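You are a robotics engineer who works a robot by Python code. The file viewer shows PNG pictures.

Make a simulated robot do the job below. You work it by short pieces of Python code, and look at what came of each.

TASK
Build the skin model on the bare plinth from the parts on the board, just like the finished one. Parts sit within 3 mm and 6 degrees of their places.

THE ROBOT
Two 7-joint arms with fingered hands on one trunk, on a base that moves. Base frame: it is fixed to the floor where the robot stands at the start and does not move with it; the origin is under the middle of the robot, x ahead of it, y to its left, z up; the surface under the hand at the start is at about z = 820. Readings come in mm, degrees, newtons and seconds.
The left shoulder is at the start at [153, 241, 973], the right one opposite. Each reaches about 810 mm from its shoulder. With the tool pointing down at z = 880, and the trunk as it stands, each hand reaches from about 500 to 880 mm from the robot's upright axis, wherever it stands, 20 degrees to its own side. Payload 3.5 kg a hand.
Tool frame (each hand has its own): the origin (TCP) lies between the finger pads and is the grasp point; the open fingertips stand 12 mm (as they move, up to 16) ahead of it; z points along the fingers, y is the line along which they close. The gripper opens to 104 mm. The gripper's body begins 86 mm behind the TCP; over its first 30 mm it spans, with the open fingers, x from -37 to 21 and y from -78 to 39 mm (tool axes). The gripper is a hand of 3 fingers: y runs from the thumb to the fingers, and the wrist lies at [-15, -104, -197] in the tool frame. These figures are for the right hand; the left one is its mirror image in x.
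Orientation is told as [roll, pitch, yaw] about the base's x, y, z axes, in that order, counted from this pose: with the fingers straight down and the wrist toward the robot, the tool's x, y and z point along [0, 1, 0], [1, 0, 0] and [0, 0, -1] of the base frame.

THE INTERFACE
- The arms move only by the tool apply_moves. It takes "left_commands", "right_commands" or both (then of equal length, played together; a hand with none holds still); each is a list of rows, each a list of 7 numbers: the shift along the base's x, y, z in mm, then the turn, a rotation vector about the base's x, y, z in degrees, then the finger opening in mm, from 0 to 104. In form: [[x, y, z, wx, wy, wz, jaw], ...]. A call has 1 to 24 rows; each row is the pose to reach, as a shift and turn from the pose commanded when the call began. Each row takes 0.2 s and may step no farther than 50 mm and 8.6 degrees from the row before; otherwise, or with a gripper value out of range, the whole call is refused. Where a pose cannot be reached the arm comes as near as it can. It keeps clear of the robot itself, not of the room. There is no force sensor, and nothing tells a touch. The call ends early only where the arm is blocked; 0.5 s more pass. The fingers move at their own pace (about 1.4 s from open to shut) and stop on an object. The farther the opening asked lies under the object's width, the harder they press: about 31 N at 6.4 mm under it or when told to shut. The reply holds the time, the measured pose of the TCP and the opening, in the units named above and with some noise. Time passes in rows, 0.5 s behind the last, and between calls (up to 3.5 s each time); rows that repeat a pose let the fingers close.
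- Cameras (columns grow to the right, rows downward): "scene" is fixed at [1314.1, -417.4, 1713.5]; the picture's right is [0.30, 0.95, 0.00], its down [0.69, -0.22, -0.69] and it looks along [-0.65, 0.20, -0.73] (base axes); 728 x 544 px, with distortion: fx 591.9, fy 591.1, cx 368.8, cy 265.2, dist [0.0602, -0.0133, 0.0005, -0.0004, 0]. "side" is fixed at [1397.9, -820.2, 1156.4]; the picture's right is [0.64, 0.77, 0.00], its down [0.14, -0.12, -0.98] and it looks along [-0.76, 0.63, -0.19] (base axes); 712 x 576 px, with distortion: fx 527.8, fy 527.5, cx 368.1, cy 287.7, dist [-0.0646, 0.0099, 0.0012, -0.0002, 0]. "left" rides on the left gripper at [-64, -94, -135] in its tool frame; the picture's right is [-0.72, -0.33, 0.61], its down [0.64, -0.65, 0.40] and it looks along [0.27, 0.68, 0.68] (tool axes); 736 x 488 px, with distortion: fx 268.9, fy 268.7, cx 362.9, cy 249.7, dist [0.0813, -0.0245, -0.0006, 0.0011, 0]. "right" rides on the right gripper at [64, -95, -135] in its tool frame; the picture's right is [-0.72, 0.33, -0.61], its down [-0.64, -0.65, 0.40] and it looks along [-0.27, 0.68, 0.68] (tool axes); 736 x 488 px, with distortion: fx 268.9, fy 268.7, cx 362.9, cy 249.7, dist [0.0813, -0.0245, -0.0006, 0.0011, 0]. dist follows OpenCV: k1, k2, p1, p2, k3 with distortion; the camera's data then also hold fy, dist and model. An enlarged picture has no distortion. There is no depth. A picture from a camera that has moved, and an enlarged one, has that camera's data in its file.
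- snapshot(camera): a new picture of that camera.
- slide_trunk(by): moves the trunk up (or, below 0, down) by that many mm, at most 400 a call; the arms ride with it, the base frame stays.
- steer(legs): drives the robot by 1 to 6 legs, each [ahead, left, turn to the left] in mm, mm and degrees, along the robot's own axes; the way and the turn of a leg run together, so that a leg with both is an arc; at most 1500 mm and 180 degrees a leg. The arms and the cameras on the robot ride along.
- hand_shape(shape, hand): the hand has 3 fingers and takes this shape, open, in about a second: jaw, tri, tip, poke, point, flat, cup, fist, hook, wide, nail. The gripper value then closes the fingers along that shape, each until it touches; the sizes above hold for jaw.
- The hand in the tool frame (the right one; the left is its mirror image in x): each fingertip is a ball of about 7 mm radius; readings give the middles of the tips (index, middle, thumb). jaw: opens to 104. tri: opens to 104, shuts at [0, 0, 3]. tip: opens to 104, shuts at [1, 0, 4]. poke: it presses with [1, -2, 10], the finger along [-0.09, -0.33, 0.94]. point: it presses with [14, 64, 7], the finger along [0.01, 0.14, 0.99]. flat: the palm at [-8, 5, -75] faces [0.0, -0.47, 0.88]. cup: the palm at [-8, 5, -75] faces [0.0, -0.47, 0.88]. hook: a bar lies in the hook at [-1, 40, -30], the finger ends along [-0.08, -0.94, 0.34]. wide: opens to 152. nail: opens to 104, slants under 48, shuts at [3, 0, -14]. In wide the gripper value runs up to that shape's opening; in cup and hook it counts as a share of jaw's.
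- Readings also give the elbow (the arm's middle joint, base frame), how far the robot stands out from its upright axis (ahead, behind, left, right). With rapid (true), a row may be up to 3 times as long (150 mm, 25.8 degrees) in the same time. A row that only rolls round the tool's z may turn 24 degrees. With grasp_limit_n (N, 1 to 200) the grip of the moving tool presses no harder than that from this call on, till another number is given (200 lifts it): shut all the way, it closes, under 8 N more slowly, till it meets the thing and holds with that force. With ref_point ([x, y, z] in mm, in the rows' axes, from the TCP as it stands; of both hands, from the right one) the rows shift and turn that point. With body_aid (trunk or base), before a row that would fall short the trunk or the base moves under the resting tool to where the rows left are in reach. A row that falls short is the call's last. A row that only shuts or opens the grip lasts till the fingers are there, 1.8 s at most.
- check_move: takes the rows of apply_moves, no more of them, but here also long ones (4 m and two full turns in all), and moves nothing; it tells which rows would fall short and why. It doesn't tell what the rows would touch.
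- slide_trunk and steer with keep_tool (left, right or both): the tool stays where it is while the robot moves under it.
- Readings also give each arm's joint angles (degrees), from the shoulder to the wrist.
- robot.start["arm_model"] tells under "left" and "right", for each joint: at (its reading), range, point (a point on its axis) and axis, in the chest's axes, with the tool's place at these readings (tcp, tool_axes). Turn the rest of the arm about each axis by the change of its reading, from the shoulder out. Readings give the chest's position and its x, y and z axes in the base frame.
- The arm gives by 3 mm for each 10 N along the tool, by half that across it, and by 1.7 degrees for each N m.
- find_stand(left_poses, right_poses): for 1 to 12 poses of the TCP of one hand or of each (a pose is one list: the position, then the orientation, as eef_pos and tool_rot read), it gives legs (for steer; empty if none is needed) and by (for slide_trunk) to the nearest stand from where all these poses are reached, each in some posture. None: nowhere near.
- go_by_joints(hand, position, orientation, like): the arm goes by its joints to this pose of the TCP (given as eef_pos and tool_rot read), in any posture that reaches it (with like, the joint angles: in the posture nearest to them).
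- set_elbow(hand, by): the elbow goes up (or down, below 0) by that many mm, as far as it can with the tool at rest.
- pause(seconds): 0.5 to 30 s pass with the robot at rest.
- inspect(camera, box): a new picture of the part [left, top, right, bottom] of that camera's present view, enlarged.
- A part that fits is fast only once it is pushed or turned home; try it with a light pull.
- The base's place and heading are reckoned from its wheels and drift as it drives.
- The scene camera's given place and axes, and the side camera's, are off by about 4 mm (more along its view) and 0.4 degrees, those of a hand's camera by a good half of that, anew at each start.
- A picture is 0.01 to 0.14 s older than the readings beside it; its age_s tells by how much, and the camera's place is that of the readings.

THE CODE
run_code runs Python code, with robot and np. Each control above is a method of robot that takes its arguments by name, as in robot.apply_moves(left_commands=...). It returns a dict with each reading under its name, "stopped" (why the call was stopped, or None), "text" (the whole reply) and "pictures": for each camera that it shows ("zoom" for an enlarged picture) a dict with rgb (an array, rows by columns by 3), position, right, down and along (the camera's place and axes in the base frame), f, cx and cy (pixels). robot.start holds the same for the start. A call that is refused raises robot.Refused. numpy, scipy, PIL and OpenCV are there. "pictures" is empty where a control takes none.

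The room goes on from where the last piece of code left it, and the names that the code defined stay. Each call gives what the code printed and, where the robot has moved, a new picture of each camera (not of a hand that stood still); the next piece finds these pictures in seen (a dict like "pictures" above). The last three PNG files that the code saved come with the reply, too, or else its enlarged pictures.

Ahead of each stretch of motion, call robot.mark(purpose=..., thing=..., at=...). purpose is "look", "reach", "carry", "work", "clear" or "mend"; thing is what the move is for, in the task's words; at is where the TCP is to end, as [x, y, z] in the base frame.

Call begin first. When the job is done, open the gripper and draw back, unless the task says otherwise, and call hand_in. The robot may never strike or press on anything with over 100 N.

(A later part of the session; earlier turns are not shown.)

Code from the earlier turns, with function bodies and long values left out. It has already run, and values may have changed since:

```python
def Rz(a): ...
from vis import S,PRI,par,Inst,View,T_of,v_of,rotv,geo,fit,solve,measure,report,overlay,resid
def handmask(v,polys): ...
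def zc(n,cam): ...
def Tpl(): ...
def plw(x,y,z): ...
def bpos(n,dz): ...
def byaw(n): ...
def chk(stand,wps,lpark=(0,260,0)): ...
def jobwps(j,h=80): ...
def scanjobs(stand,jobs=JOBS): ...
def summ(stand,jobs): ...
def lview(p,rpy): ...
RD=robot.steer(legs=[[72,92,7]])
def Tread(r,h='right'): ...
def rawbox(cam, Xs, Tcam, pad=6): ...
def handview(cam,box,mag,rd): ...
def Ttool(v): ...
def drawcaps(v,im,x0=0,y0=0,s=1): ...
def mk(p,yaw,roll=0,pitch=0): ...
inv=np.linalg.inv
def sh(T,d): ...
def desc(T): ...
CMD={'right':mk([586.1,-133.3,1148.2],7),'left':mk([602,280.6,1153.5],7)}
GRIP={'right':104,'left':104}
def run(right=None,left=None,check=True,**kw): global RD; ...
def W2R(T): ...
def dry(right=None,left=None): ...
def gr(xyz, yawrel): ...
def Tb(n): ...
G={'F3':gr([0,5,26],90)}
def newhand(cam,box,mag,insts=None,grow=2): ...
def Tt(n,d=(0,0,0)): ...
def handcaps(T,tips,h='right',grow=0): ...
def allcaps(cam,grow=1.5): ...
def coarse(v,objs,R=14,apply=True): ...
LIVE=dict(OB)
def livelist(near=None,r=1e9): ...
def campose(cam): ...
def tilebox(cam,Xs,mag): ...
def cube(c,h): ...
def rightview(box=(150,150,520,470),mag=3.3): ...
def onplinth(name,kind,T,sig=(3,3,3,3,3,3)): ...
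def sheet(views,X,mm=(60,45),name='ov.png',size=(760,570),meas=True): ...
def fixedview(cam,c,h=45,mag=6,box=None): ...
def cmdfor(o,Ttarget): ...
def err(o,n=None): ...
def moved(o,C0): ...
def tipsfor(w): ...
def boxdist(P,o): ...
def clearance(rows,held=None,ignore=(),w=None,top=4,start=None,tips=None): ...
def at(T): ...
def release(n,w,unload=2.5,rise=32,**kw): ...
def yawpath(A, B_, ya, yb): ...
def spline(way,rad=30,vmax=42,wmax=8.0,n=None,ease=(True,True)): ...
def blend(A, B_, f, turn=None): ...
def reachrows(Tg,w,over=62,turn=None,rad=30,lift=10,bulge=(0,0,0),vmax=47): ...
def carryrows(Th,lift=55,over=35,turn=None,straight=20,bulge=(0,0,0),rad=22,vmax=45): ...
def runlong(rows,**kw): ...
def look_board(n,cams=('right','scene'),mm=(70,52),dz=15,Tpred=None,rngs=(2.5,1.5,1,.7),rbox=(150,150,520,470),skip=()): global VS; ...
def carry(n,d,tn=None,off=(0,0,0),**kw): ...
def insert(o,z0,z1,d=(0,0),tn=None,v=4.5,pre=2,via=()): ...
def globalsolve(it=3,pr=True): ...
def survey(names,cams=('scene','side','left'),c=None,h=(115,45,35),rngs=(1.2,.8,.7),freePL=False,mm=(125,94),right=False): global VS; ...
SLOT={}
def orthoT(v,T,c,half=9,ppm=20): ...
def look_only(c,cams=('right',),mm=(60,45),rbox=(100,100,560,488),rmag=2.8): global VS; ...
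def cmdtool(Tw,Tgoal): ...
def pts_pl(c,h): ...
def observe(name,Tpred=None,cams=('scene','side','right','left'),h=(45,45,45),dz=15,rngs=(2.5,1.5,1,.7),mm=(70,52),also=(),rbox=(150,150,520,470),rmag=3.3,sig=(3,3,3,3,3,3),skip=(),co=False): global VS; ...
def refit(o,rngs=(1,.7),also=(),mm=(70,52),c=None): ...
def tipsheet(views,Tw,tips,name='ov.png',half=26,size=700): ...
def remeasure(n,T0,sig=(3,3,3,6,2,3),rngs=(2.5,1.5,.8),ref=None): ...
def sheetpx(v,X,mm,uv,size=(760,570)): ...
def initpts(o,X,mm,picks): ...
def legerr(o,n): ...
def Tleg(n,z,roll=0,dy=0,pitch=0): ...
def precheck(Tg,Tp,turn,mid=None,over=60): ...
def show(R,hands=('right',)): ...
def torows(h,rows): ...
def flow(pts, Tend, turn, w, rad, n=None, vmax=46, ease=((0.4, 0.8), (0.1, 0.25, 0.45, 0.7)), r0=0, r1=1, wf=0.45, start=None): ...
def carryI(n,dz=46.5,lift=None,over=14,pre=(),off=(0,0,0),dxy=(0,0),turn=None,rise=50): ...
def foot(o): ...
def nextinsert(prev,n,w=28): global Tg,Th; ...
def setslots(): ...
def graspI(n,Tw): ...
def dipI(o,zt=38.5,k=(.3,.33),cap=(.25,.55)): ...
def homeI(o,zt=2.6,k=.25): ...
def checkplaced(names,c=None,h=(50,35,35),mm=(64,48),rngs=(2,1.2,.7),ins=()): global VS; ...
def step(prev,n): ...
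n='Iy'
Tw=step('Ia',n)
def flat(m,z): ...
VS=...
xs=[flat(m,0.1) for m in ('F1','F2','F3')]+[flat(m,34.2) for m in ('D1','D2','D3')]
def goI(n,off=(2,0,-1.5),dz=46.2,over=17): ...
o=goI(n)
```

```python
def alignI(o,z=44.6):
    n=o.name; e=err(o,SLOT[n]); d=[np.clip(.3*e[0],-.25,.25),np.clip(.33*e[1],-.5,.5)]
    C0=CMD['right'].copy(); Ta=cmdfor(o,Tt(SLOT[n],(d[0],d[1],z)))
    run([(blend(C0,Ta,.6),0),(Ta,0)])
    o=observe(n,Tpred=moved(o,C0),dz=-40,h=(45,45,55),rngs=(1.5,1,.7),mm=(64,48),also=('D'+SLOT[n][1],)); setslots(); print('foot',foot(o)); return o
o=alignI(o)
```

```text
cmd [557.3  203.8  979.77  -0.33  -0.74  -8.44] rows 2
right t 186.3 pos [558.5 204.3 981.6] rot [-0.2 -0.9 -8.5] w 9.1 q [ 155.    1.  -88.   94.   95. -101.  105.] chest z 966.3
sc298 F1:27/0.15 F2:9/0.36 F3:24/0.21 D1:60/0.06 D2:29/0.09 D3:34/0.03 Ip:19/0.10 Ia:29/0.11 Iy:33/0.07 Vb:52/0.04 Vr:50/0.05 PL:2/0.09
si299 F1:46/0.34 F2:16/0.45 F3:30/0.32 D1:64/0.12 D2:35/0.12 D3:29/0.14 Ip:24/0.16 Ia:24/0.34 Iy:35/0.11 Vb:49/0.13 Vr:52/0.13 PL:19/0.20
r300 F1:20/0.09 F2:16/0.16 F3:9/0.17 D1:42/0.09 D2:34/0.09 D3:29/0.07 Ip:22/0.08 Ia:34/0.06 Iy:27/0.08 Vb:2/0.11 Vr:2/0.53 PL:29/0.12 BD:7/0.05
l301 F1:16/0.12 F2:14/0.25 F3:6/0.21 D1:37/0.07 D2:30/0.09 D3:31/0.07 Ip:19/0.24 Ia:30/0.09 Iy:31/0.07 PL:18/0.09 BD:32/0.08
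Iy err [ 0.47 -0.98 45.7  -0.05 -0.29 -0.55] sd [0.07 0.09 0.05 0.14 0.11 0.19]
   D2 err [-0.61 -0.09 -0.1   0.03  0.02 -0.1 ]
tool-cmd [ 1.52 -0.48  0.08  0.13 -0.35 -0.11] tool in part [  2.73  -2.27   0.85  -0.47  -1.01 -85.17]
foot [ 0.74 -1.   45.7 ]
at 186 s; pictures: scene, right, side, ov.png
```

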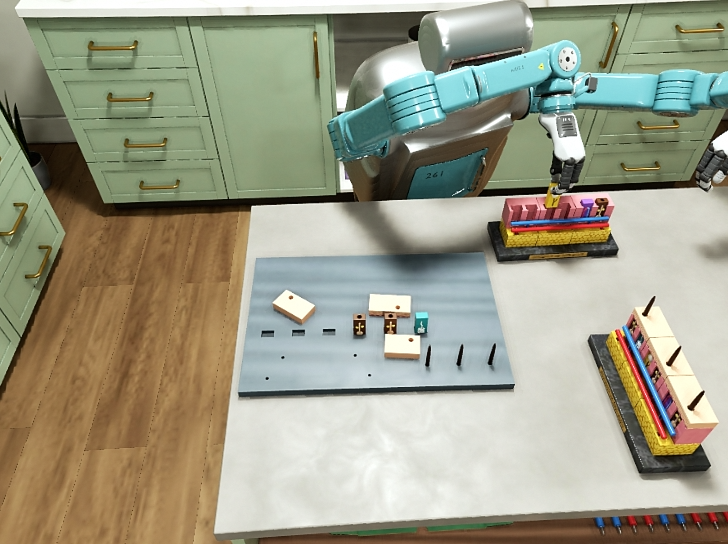

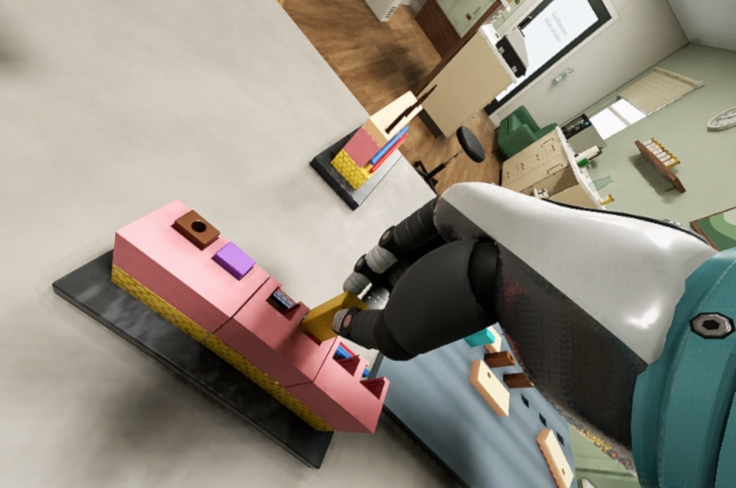

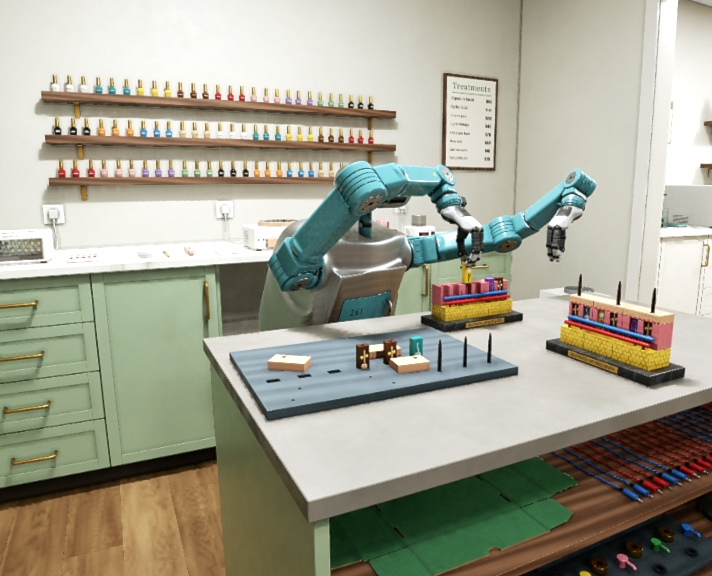

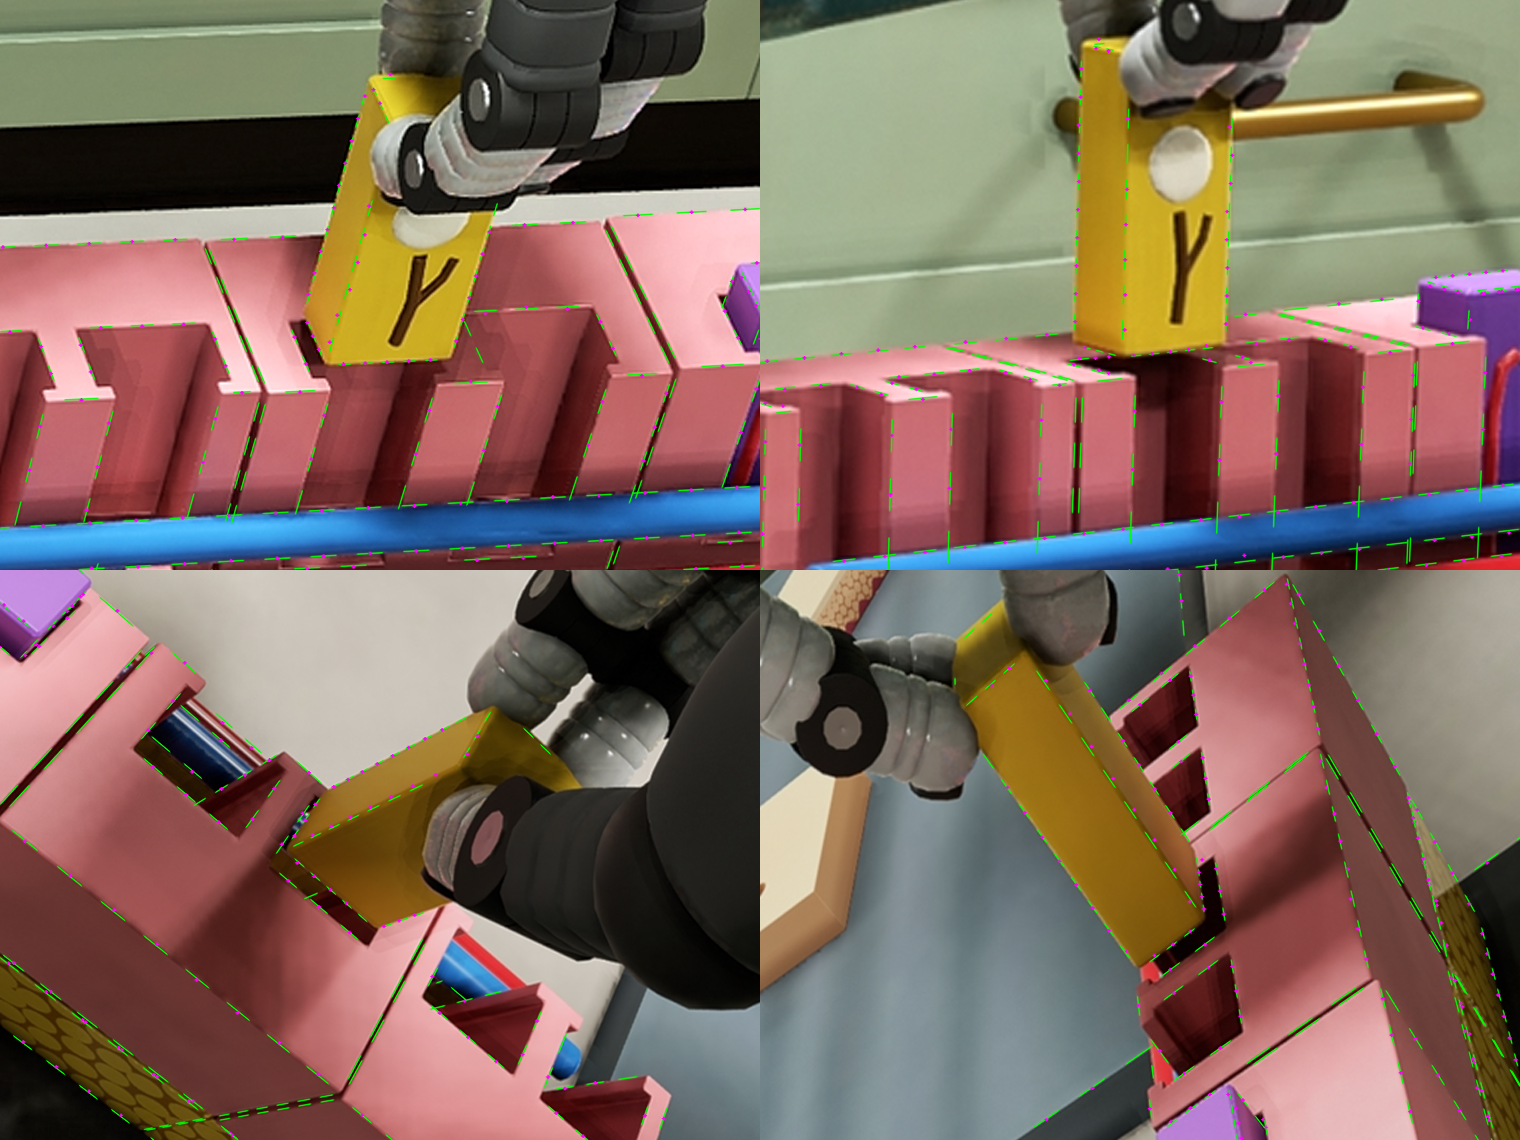

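```python
o=dipI(o,zt=37.8,k=(.3,.4))
```

```text
cmd [556.68 203.69 971.86  -0.62  -0.67  -7.88] rows 4
right t 187.3 pos [557.2 204.  972. ] rot [-0.7 -0.9 -8. ] w 8.8 q [ 154.    1.  -89.   94.   95. -100.  105.] chest z 966.3
sc303 F1:27/0.09 F2:14/0.32 F3:24/0.23 D1:60/0.10 D2:25/0.10 D3:33/0.06 Ip:19/0.10 Ia:29/0.07 Iy:25/0.12 Vb:52/0.06 Vr:50/0.06 PL:2/0.04
si304 F1:46/0.35 F2:16/0.45 F3:30/0.33 D1:64/0.12 D2:30/0.09 D3:30/0.14 Ip:24/0.15 Ia:24/0.33 Iy:27/0.11 Vb:50/0.14 Vr:52/0.12 PL:19/0.19
r305 F1:20/0.06 F2:16/0.16 F3:10/0.16 D1:35/0.09 D2:33/0.11 D3:25/0.08 Ip:24/0.05 Ia:34/0.06 Iy:21/0.10 Vb:2/0.43 Vr:2/0.54 PL:29/0.12 BD:7/0.04
l306 F1:16/0.13 F2:14/0.27 F3:6/0.20 D1:34/0.06 D2:30/0.08 D3:27/0.06 Ip:19/0.23 Ia:30/0.09 Iy:26/0.10 PL:18/0.10 BD:25/0.11
Iy err [ 1.32  0.33 37.58 -0.66  0.69  1.11] sd [0.07 0.08 0.06 0.15 0.13 0.2 ]
   D2 err [-0.19 -0.01 -0.12  0.03  0.01 -0.07]
tool-cmd [ 1.26  1.   -0.55 -0.16 -0.29 -0.14] tool in part [  2.96  -2.48   0.45  -0.02  -0.35 -86.33]
foot [ 0.29 -0.31 37.59]
at 187 s; pictures: scene, right, side, ov.png
```

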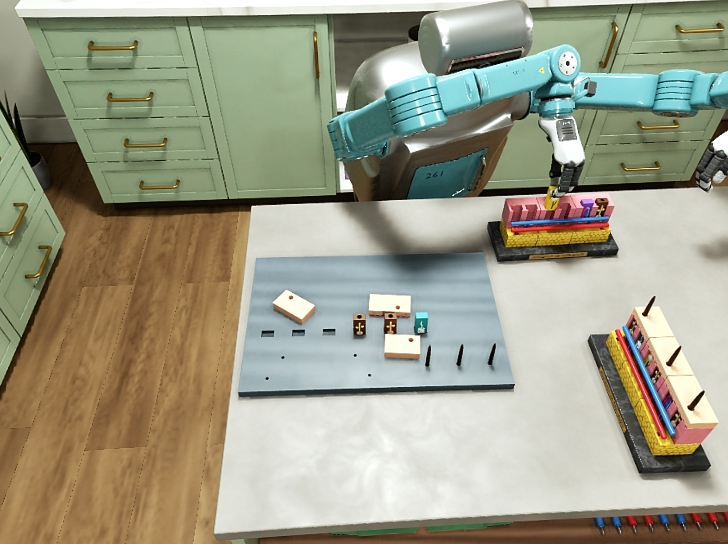

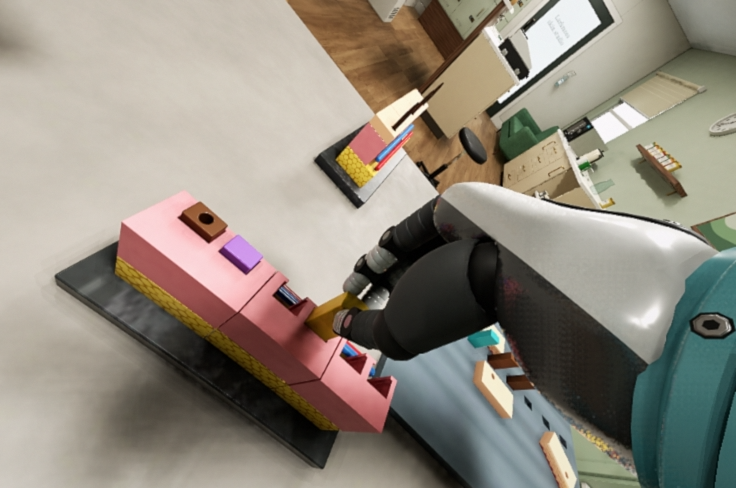

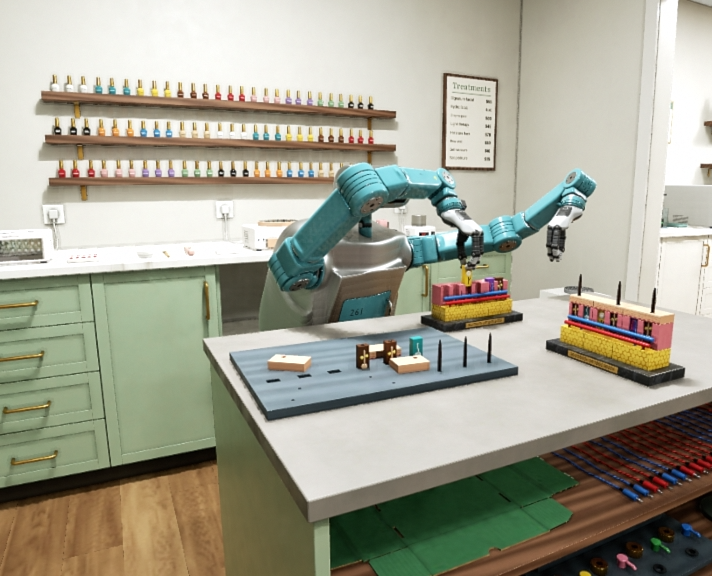

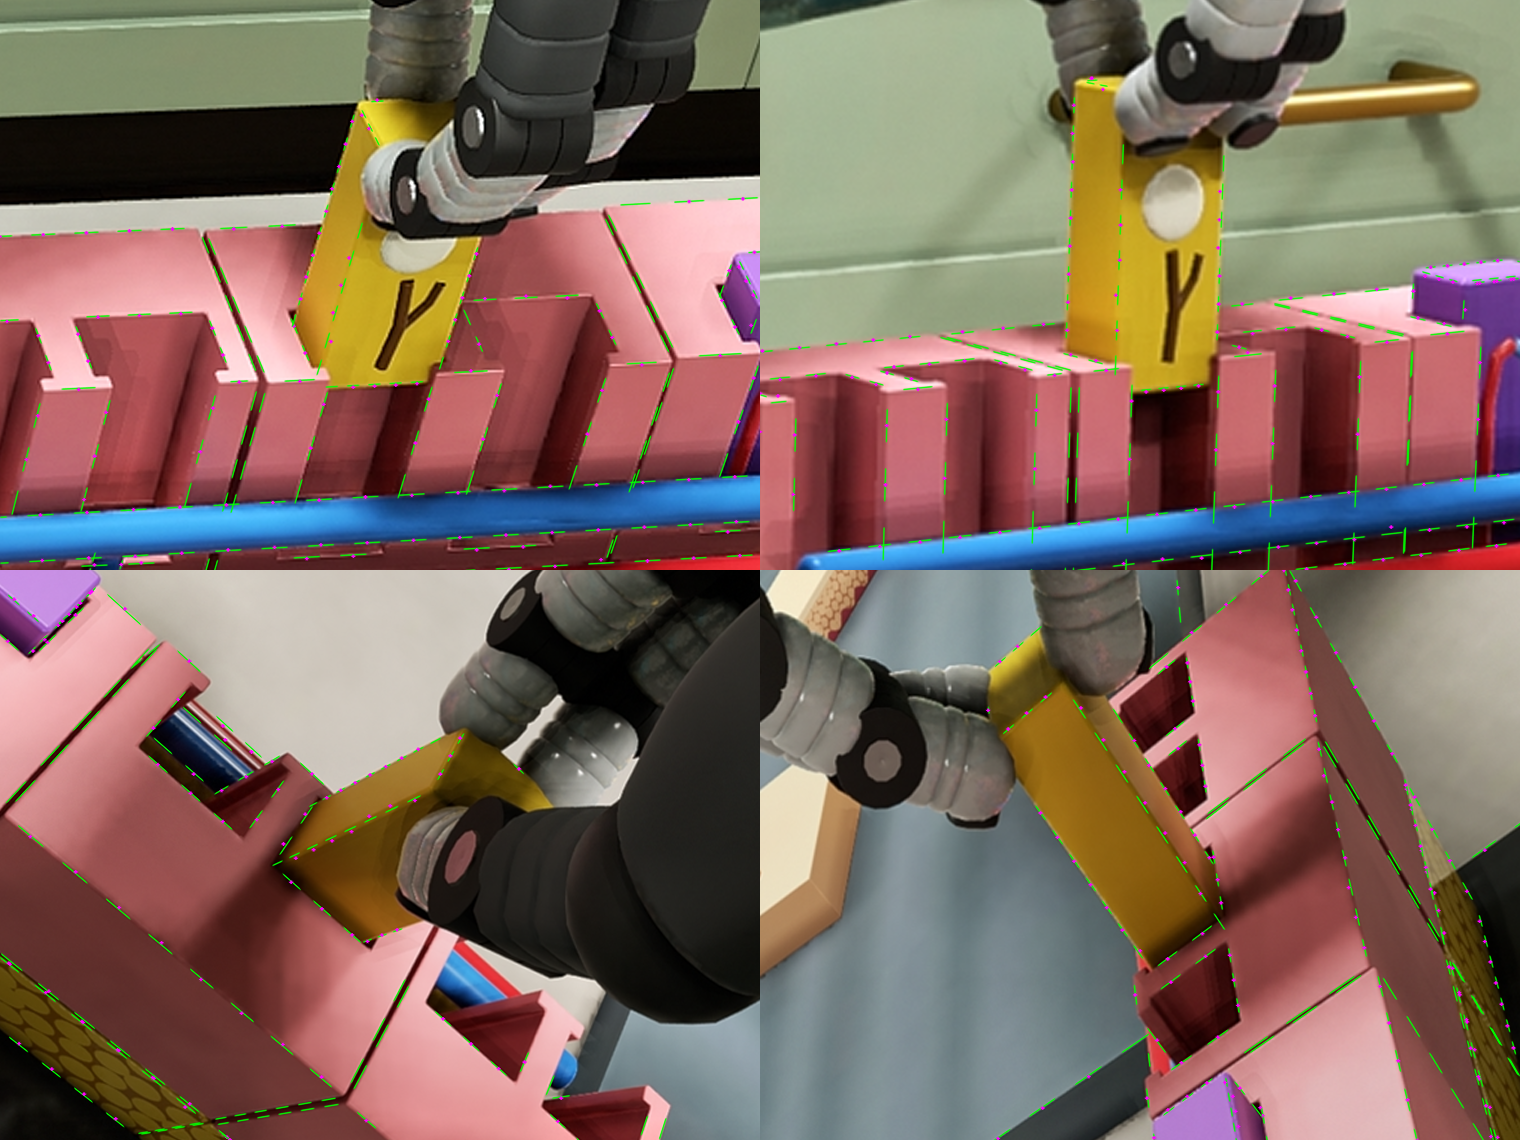

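```python
o=homeI(o,zt=2.2,k=.1)
```

```text
cmd [556.78 202.78 936.49   0.12  -0.07  -9.  ] rows 7
right t 189.1 pos [556.2 202.8 936.4] rot [ 0.1  0.1 -9. ] w 8.7 q [150.   1. -91.  99.  93. -98. 111.] chest z 966.3
sc308 F1:37/0.11 F2:16/0.25 F3:24/0.24 D1:60/0.10 D2:12/0.13 D3:28/0.06 Ip:19/0.08 Ia:29/0.05 Iy:5/0.16 Vb:52/0.06 Vr:50/0.05 PL:1/0.09
si309 F1:46/0.36 F2:16/0.45 F3:30/0.35 D1:64/0.11 D2:21/0.07 D3:28/0.17 Ip:24/0.18 Ia:24/0.41 Iy:9/0.09 Vb:51/0.15 Vr:52/0.12 PL:30/0.34 BD:5/0.19
r310 F1:20/0.07 F2:15/0.13 F3:11/0.13 D1:29/0.09 D2:28/0.11 D3:26/0.06 Ip:22/0.07 Ia:33/0.08 Iy:4/0.14 Vb:1/0.07 Vr:2/0.57 PL:30/0.13 BD:6/0.09
l311 F1:15/0.09 F2:10/0.27 F3:8/0.24 D1:23/0.05 D2:27/0.13 D3:29/0.05 Ip:19/0.22 Ia:30/0.10 Iy:6/0.03 PL:26/0.09 BD:13/0.08
Iy err [-1.08  0.69  2.27  0.95 -0.04  0.53] sd [0.09 0.09 0.08 0.45 0.33 0.7 ]
   D2 err [-0.36  0.59 -0.12  0.    0.01 -0.41]
tool-cmd [ 0.37  0.22 -0.65 -0.17  0.01 -0.02] tool in part [  3.17  -2.47   0.32  -0.13  -1.   -86.74]
[[5.8, 11.5, 4.4], [-11.1, 10.2, 4.2], [-0.2, -14.7, 3.4]]
at 189 s; pictures: scene, right, side, ov.png
```

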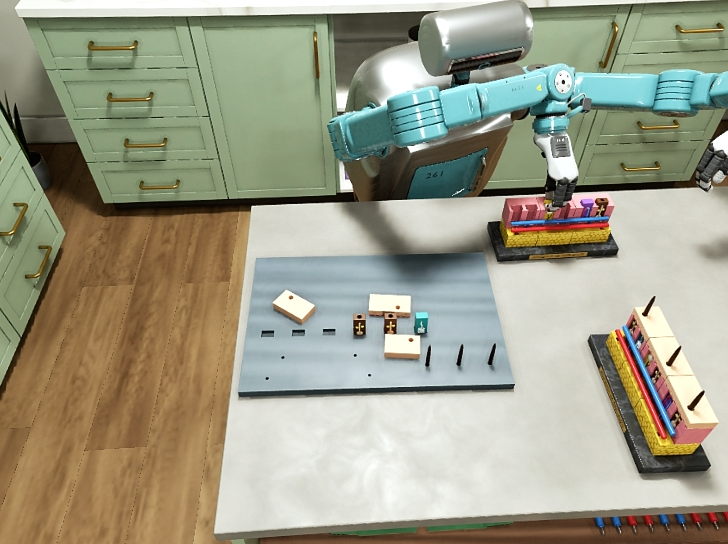

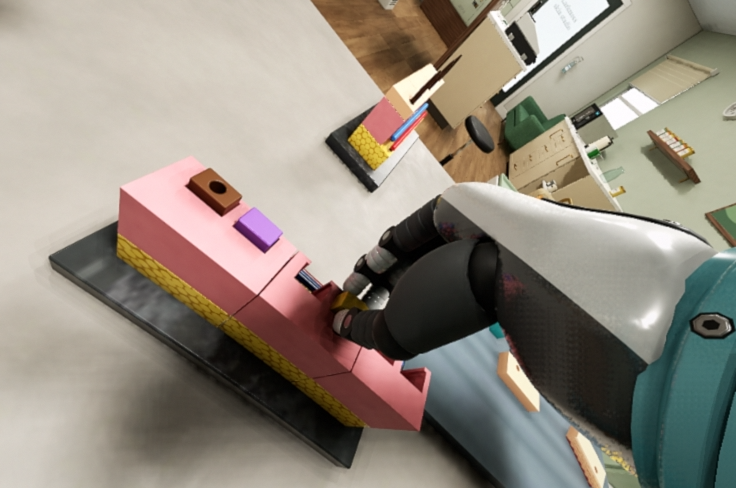

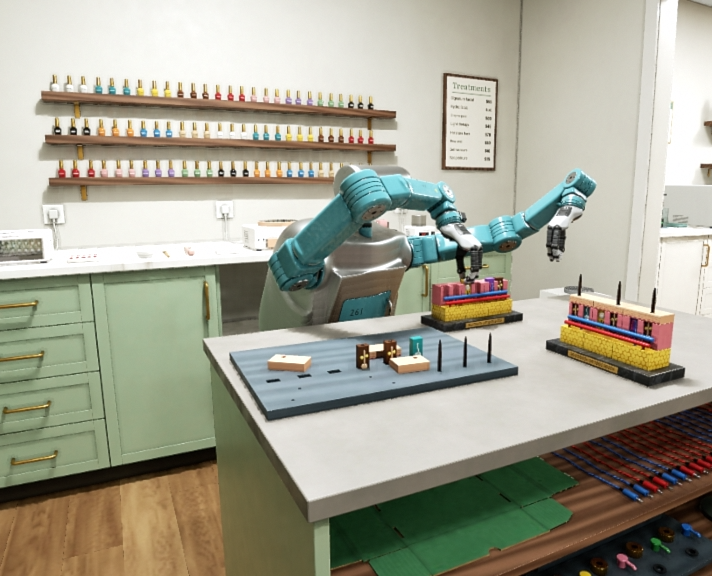

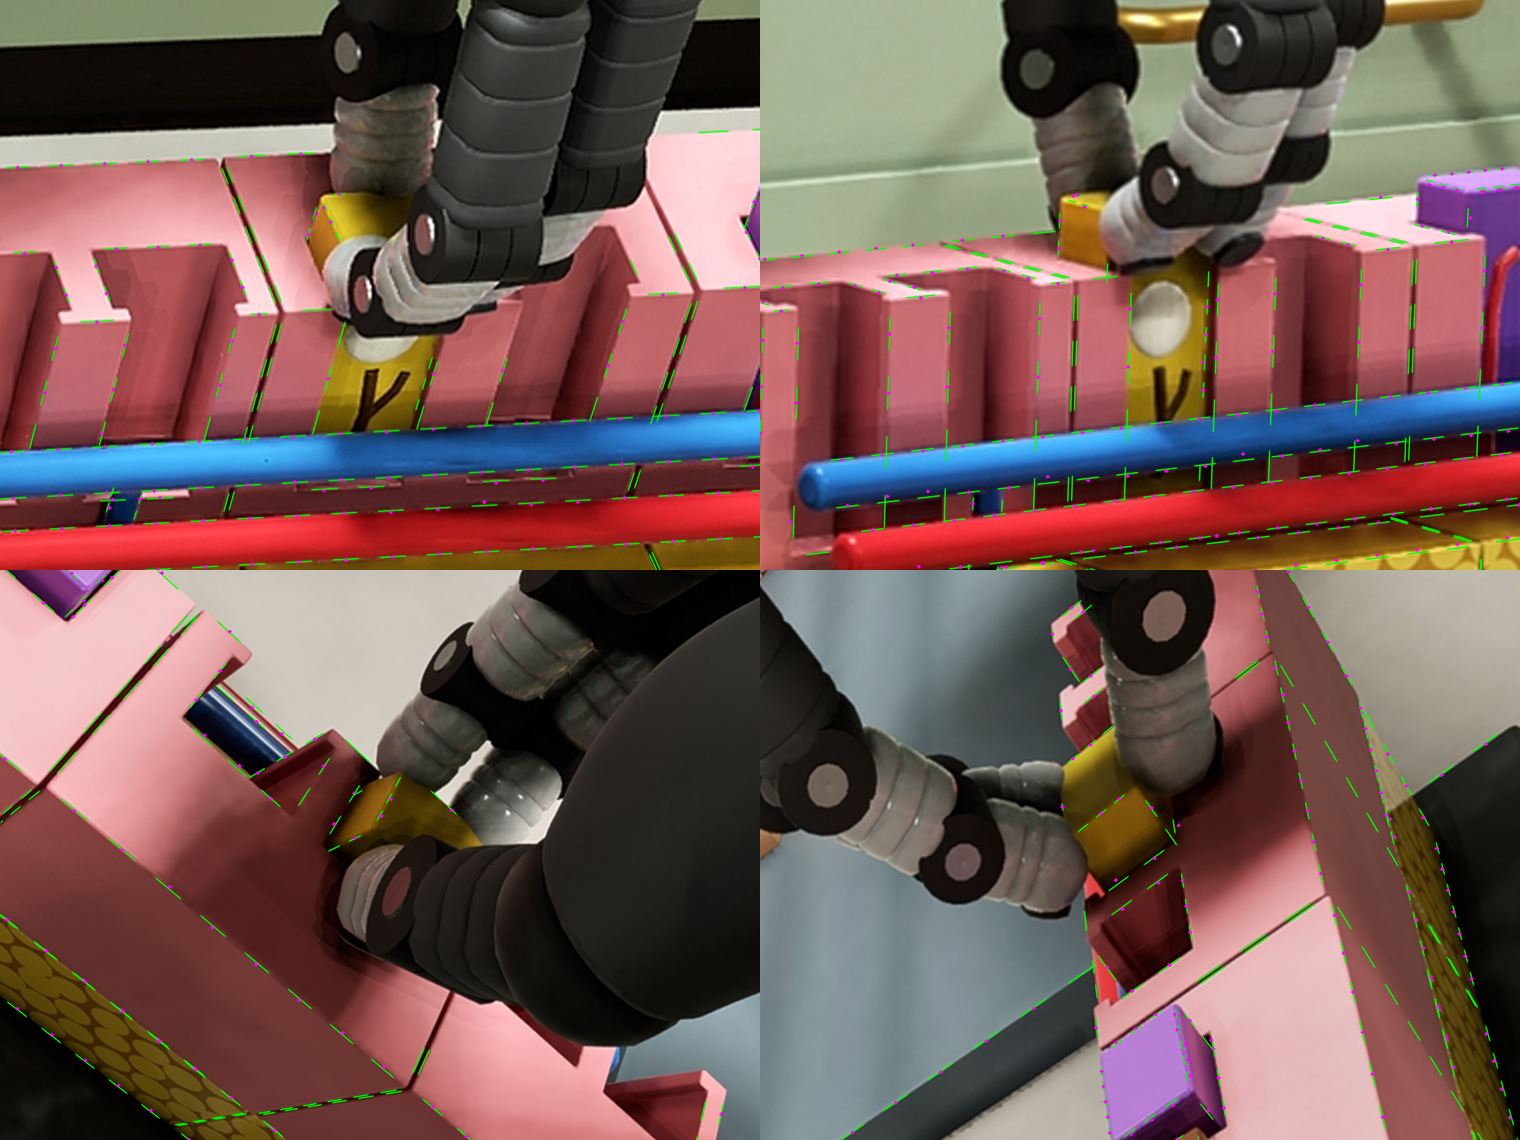

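```python
n='Ib'; Tw=step('Iy',n)
```

```text
cmd [556.78 202.78 952.49   0.12  -0.07  -9.  ] rows 3
right t 191.0 pos [557.5 202.7 951.7] rot [ 0.1  0.2 -9. ] w 29.3 q [153.   1. -90.  97.  94. -99. 108.] chest z 964.6
clearance [('hand-Ib', 8.6, 13), ('hand-Iy', 13.1, 1), ('hand-D2', 19.4, 1), ('hand-D1', 22.6, 3)]
cmd [ 681.27 -234.02  893.42   -0.14   -0.17  -15.22] rows 13
right t 193.8 pos [ 682.1 -235.9  893.5] rot [ -0.3  -0.1 -15.1] w 29.3 q [ 146.   76. -100.  115.   74.  -87.   58.] chest z 962.2
sc315 F1:37/0.13 F2:16/0.19 F3:22/0.24 D1:59/0.09 D2:33/0.02 D3:28/0.06 Ip:19/0.11 Ia:29/0.05 Iy:19/0.09 Vb:52/0.06 Vr:50/0.04 PL:5/0.74
si316 F1:46/0.34 F2:16/0.50 F3:30/0.32 D1:63/0.14 D2:31/0.13 D3:30/0.14 Ip:24/0.16 Ia:24/0.43 Iy:24/0.19 Vb:50/0.13 Vr:52/0.13 PL:29/0.39 BD:6/0.20
l317 F1:16/0.17 F2:10/0.25 F3:6/0.22 D1:41/0.07 D2:30/0.07 D3:25/0.05 Ip:19/0.18 Ia:30/0.09 Iy:19/0.14 PL:29/0.05 BD:22/0.10
Iy [ 0.27 -0.05 -0.43  1.49 -0.08  0.91]
D2 [-0.55  0.54 -0.16 -0.03  0.11 -0.46]
coarse (array([-6.,  0.]), np.float64(2.799162925524529))
r318 E1:37/0.04 E2:22/0.07 E3:43/0.04 Ib:30/0.09 Ic:50/0.09 It:42/0.10 H1:18/0.08 H2:7/0.08 BD:19/0.02
sc319 E1:55/0.05 E2:18/0.10 E3:35/0.05 Ib:1/0.52 Ic:50/0.06 It:23/0.04
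noise [ 1.49 -0.1   0.12 -0.    0.06  0.05] tool-cmd [ 1.6  -1.2  -0.78 -0.06  0.02  0.07]
tool in part [  1.83  -3.69  12.22  -0.06   0.02 -89.93]
at 194 s; pictures: scene, right, side, ov1.png, ov.png
```

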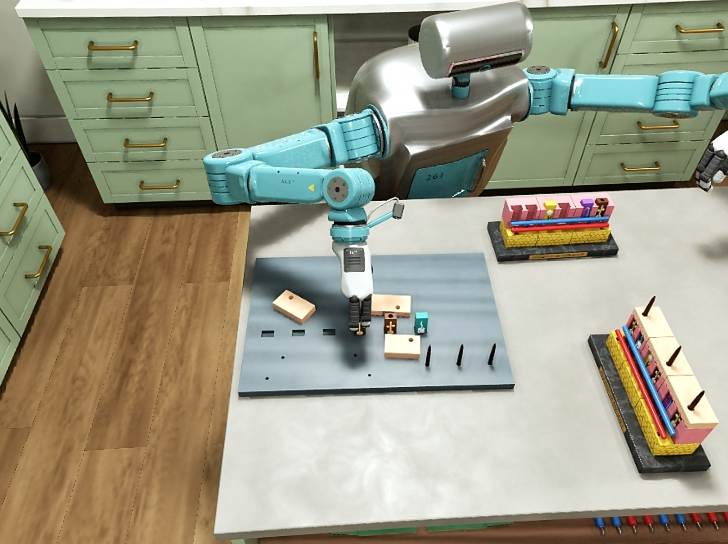

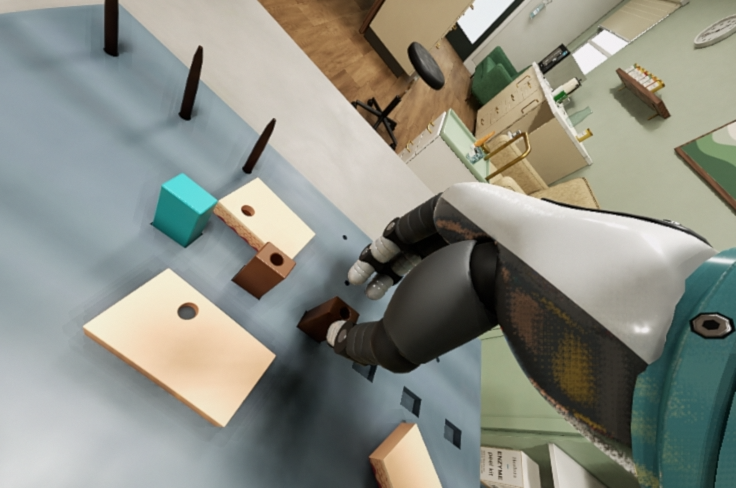

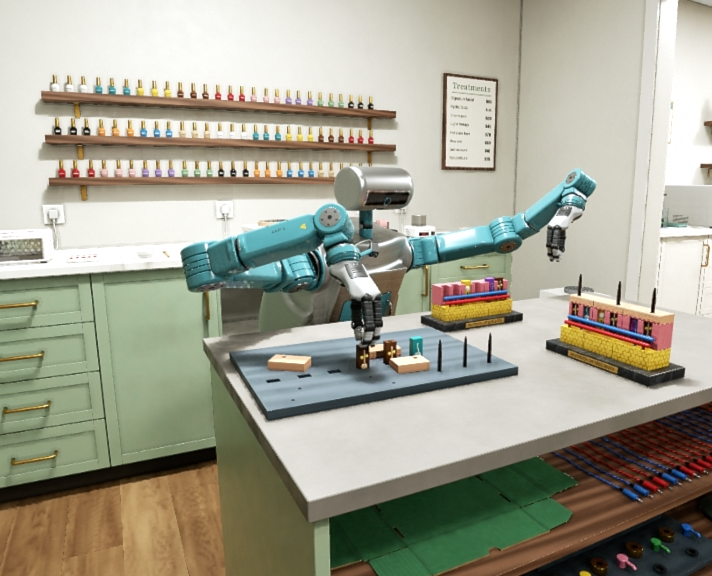

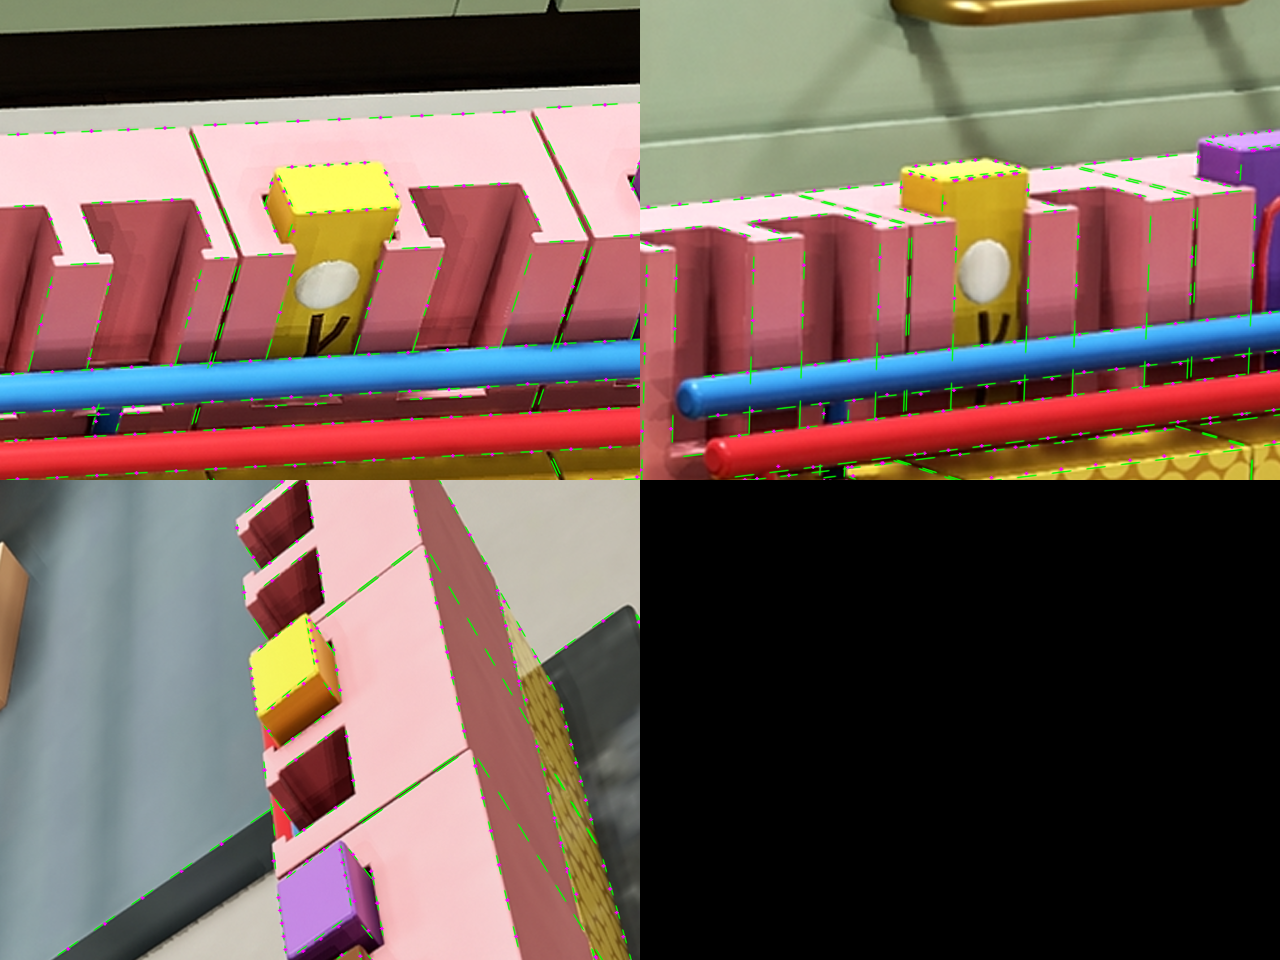

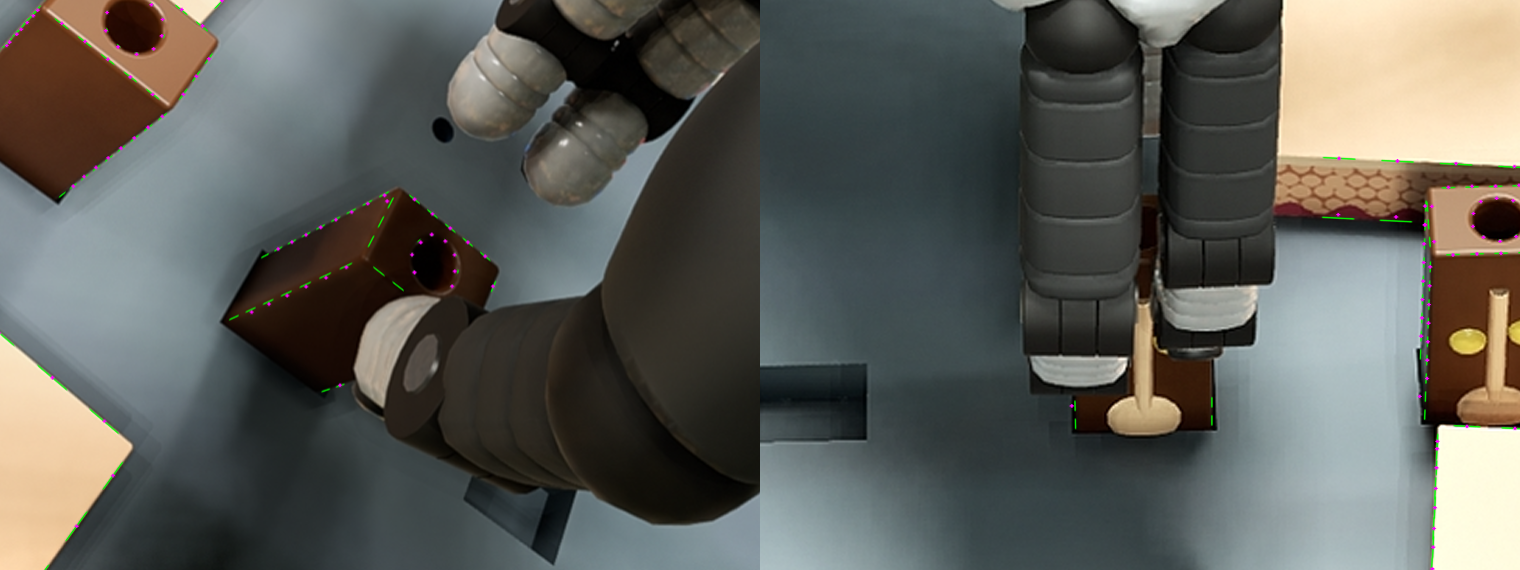

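```python
GIN=gr([2.6,-2.2,-0.2],0)
def graspI(n,Tw):
    e=(inv(Tb(n))@Tw)[:3,3]-GIN[:3,3]; e[2]=0
    Tgo=cmdtool(Tw,Tb(n)@sh(GIN,np.clip(.3*e,-.5,.5))); C=CMD['right']; w=GRIP['right']
    run(spline([(C,w),(Tgo,w)],vmax=8,ease=((.6,),(.35,.75)))+[(Tgo,0)],grasp_limit_n=9)
    print(RD['right_fingertips'])
    look_board(n,dz=-15,Tpred=Tb(n),cams=('right','scene','side'),rngs=(1.5,))
    x=remeasure(n,Tb(n)@T_of([0,.7,0,-.8,0,0]),sig=(1.5,1.5,.4,2.5,2,3),rngs=(1.5,1,.7))
    G[n]=inv(x.T())@Ttool(VS[0]); print('G',desc(G[n])); sheet(VS,x.T()[:3,3]-[0,0,15],(56,42),size=(560,420))
graspI(n,Tw)
```

```text
cmd [ 680.43 -233.27  881.     -0.08   -0.19  -15.29] rows 4
right t 196.0 pos [ 681.2 -234.9  880.4] rot [ -0.3  -0.1 -15.1] w 10.9 q [ 145.   77. -101.  116.   73.  -86.   60.] chest z 962.2
[[5.0, 9.8, 4.3], [-11.2, 9.8, 4.0], [0.2, -16.3, 3.2]]
r321 E1:36/0.04 E2:17/0.06 E3:35/0.03 Ib:20/0.43 Ic:50/0.09 It:42/0.09 H1:4/0.09 BD:15/0.05
sc322 E1:49/0.06 E2:18/0.10 E3:35/0.05 Ib:3/0.19 Ic:50/0.08 It:23/0.06
si323 E1:42/0.14 E2:11/0.21 E3:8/0.08 Ib:18/0.09 Ic:45/0.08 It:27/0.12 PL:2/0.26 BD:20/0.30
Ib moved [-0.79  0.68  0.71 -0.23 -0.53  0.59]
tool-cmd [ 0.44 -0.4  -0.05 -0.08  0.06  0.12] tool in part [  3.6   -2.04  -0.22  -0.55   0.27 -90.54]
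r321 E1:36/0.04 E2:17/0.06 E3:35/0.03 Ic:50/0.09 It:42/0.09 H1:5/0.08 BD:15/0.04 Ib:25/0.06
sc322 E1:55/0.05 E2:18/0.10 E3:35/0.04 Ic:50/0.06 It:23/0.04 Ib:1/0.53
si323 E1:42/0.13 E2:11/0.21 E3:8/0.06 Ic:45/0.09 It:27/0.11 PL:2/0.25 BD:20/0.31 Ib:18/0.07
Ib [-0.21  2.8   0.58 -2.7  -0.16  0.74] [0.14 0.12 0.18 0.45 0.51 0.49]
G [  2.99  -4.16  -0.26  -0.19   2.74 -90.69]
at 196 s; pictures: scene, right, side, ov.png
```

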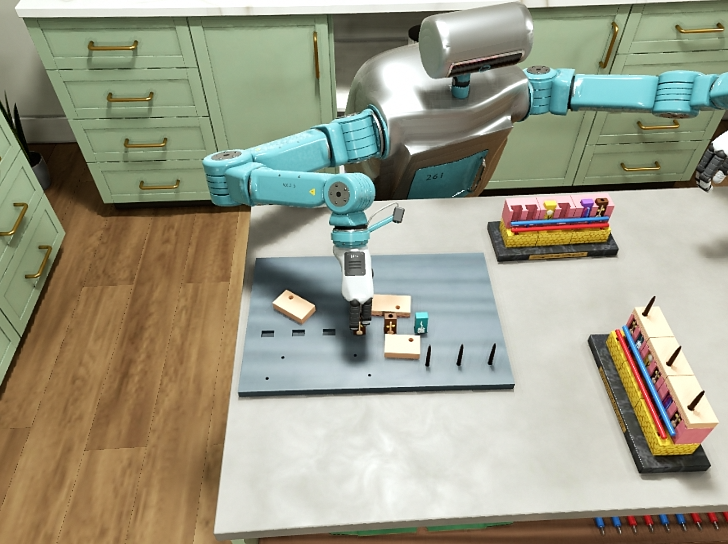

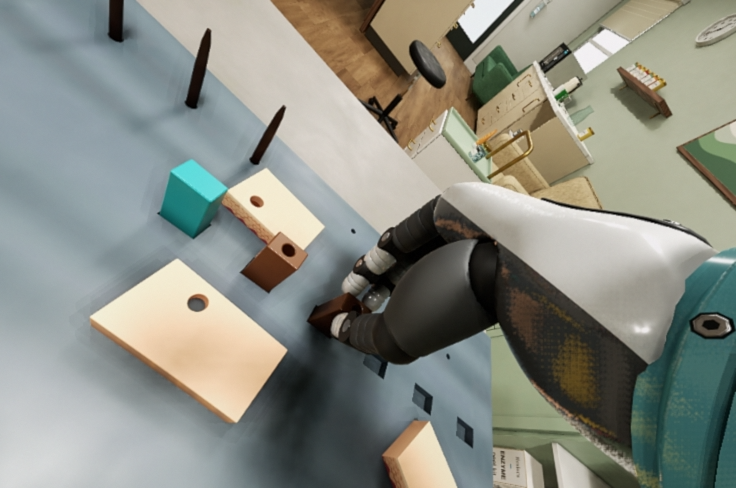

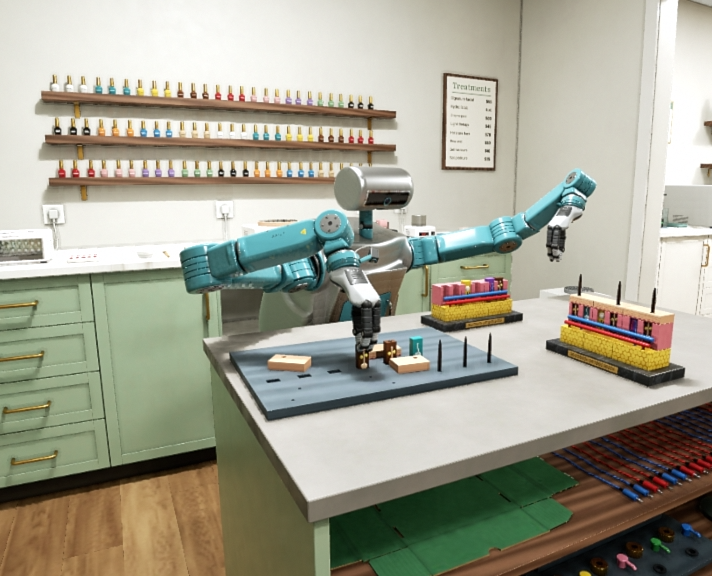

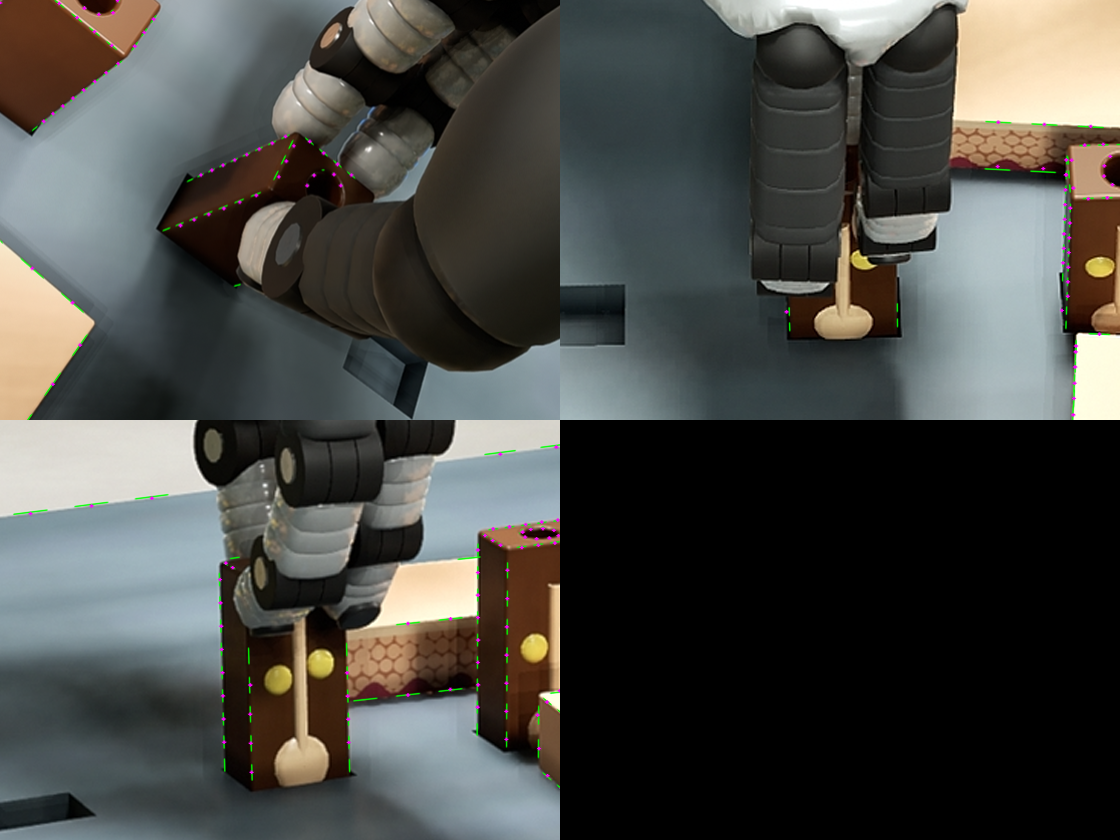

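```python
o=goI(n,off=(1.2,0,-1.3))
```

```text
clearance [('part-BD', -4.2, 2), ('part-D2', 4.9, 19), ('part-Iy', 7.4, 19), ('part-D3', 11.9, 19), ('part-D1', 23.7, 16)]
cmd [564.   232.5  980.51  -0.08   1.08 -12.49] rows 19
right t 200.3 pos [564.8 231.8 980.3] rot [ -0.4   0.9 -12.7] w 10.3 q [ 154.   -6.  -90.   83.   96. -102.  104.] chest z 967.1
sc326 F1:12/0.13 F2:8/0.61 F3:22/0.23 D1:40/0.09 D2:24/0.12 D3:35/0.06 Ip:19/0.15 Ia:28/0.07 Iy:19/0.13 Ib:32/0.12 Vb:52/0.05 Vr:50/0.05 PL:2/0.03
si327 F1:46/0.31 F2:16/0.44 F3:29/0.29 D1:64/0.12 D2:26/0.12 D3:27/0.12 Ip:24/0.26 Ia:24/0.42 Iy:24/0.18 Ib:26/0.06 Vb:51/0.15 Vr:52/0.11 PL:13/0.04
r328 F1:19/0.17 F2:8/0.22 F3:16/0.08 D1:39/0.10 D2:26/0.11 D3:37/0.06 Ip:22/0.06 Ia:30/0.06 Iy:4/0.18 Ib:31/0.08 PL:38/0.04 BD:8/0.02
l329 F1:16/0.12 F2:7/0.25 F3:12/0.30 D1:36/0.06 D2:24/0.07 D3:37/0.10 Ip:18/0.17 Ia:29/0.09 Iy:8/0.51 Ib:35/0.07 Vr:1/0.15 PL:19/0.06 BD:34/0.07
Ib err [ 0.25 -1.01 45.51  0.73  0.08 -2.15] sd [0.07 0.08 0.06 0.13 0.11 0.18]
   D2 err [-0.29  0.83 -0.09  0.31 -0.12 -0.24]
tool-cmd [ 1.3  -0.13 -1.58 -0.27 -0.4  -0.2 ] tool in part [  2.74  -2.55   0.19  -0.26  -0.04 -87.73]
err [ 0.14 -1.07 45.51  0.73  0.08 -2.15] foot [ 0.06 -0.42 45.51] [[5.0, 9.8, 4.3], [-12.0, 9.4, 4.6], [0.3, -14.4, 2.8]]
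at 200 s; pictures: scene, right, side, ov.png
```

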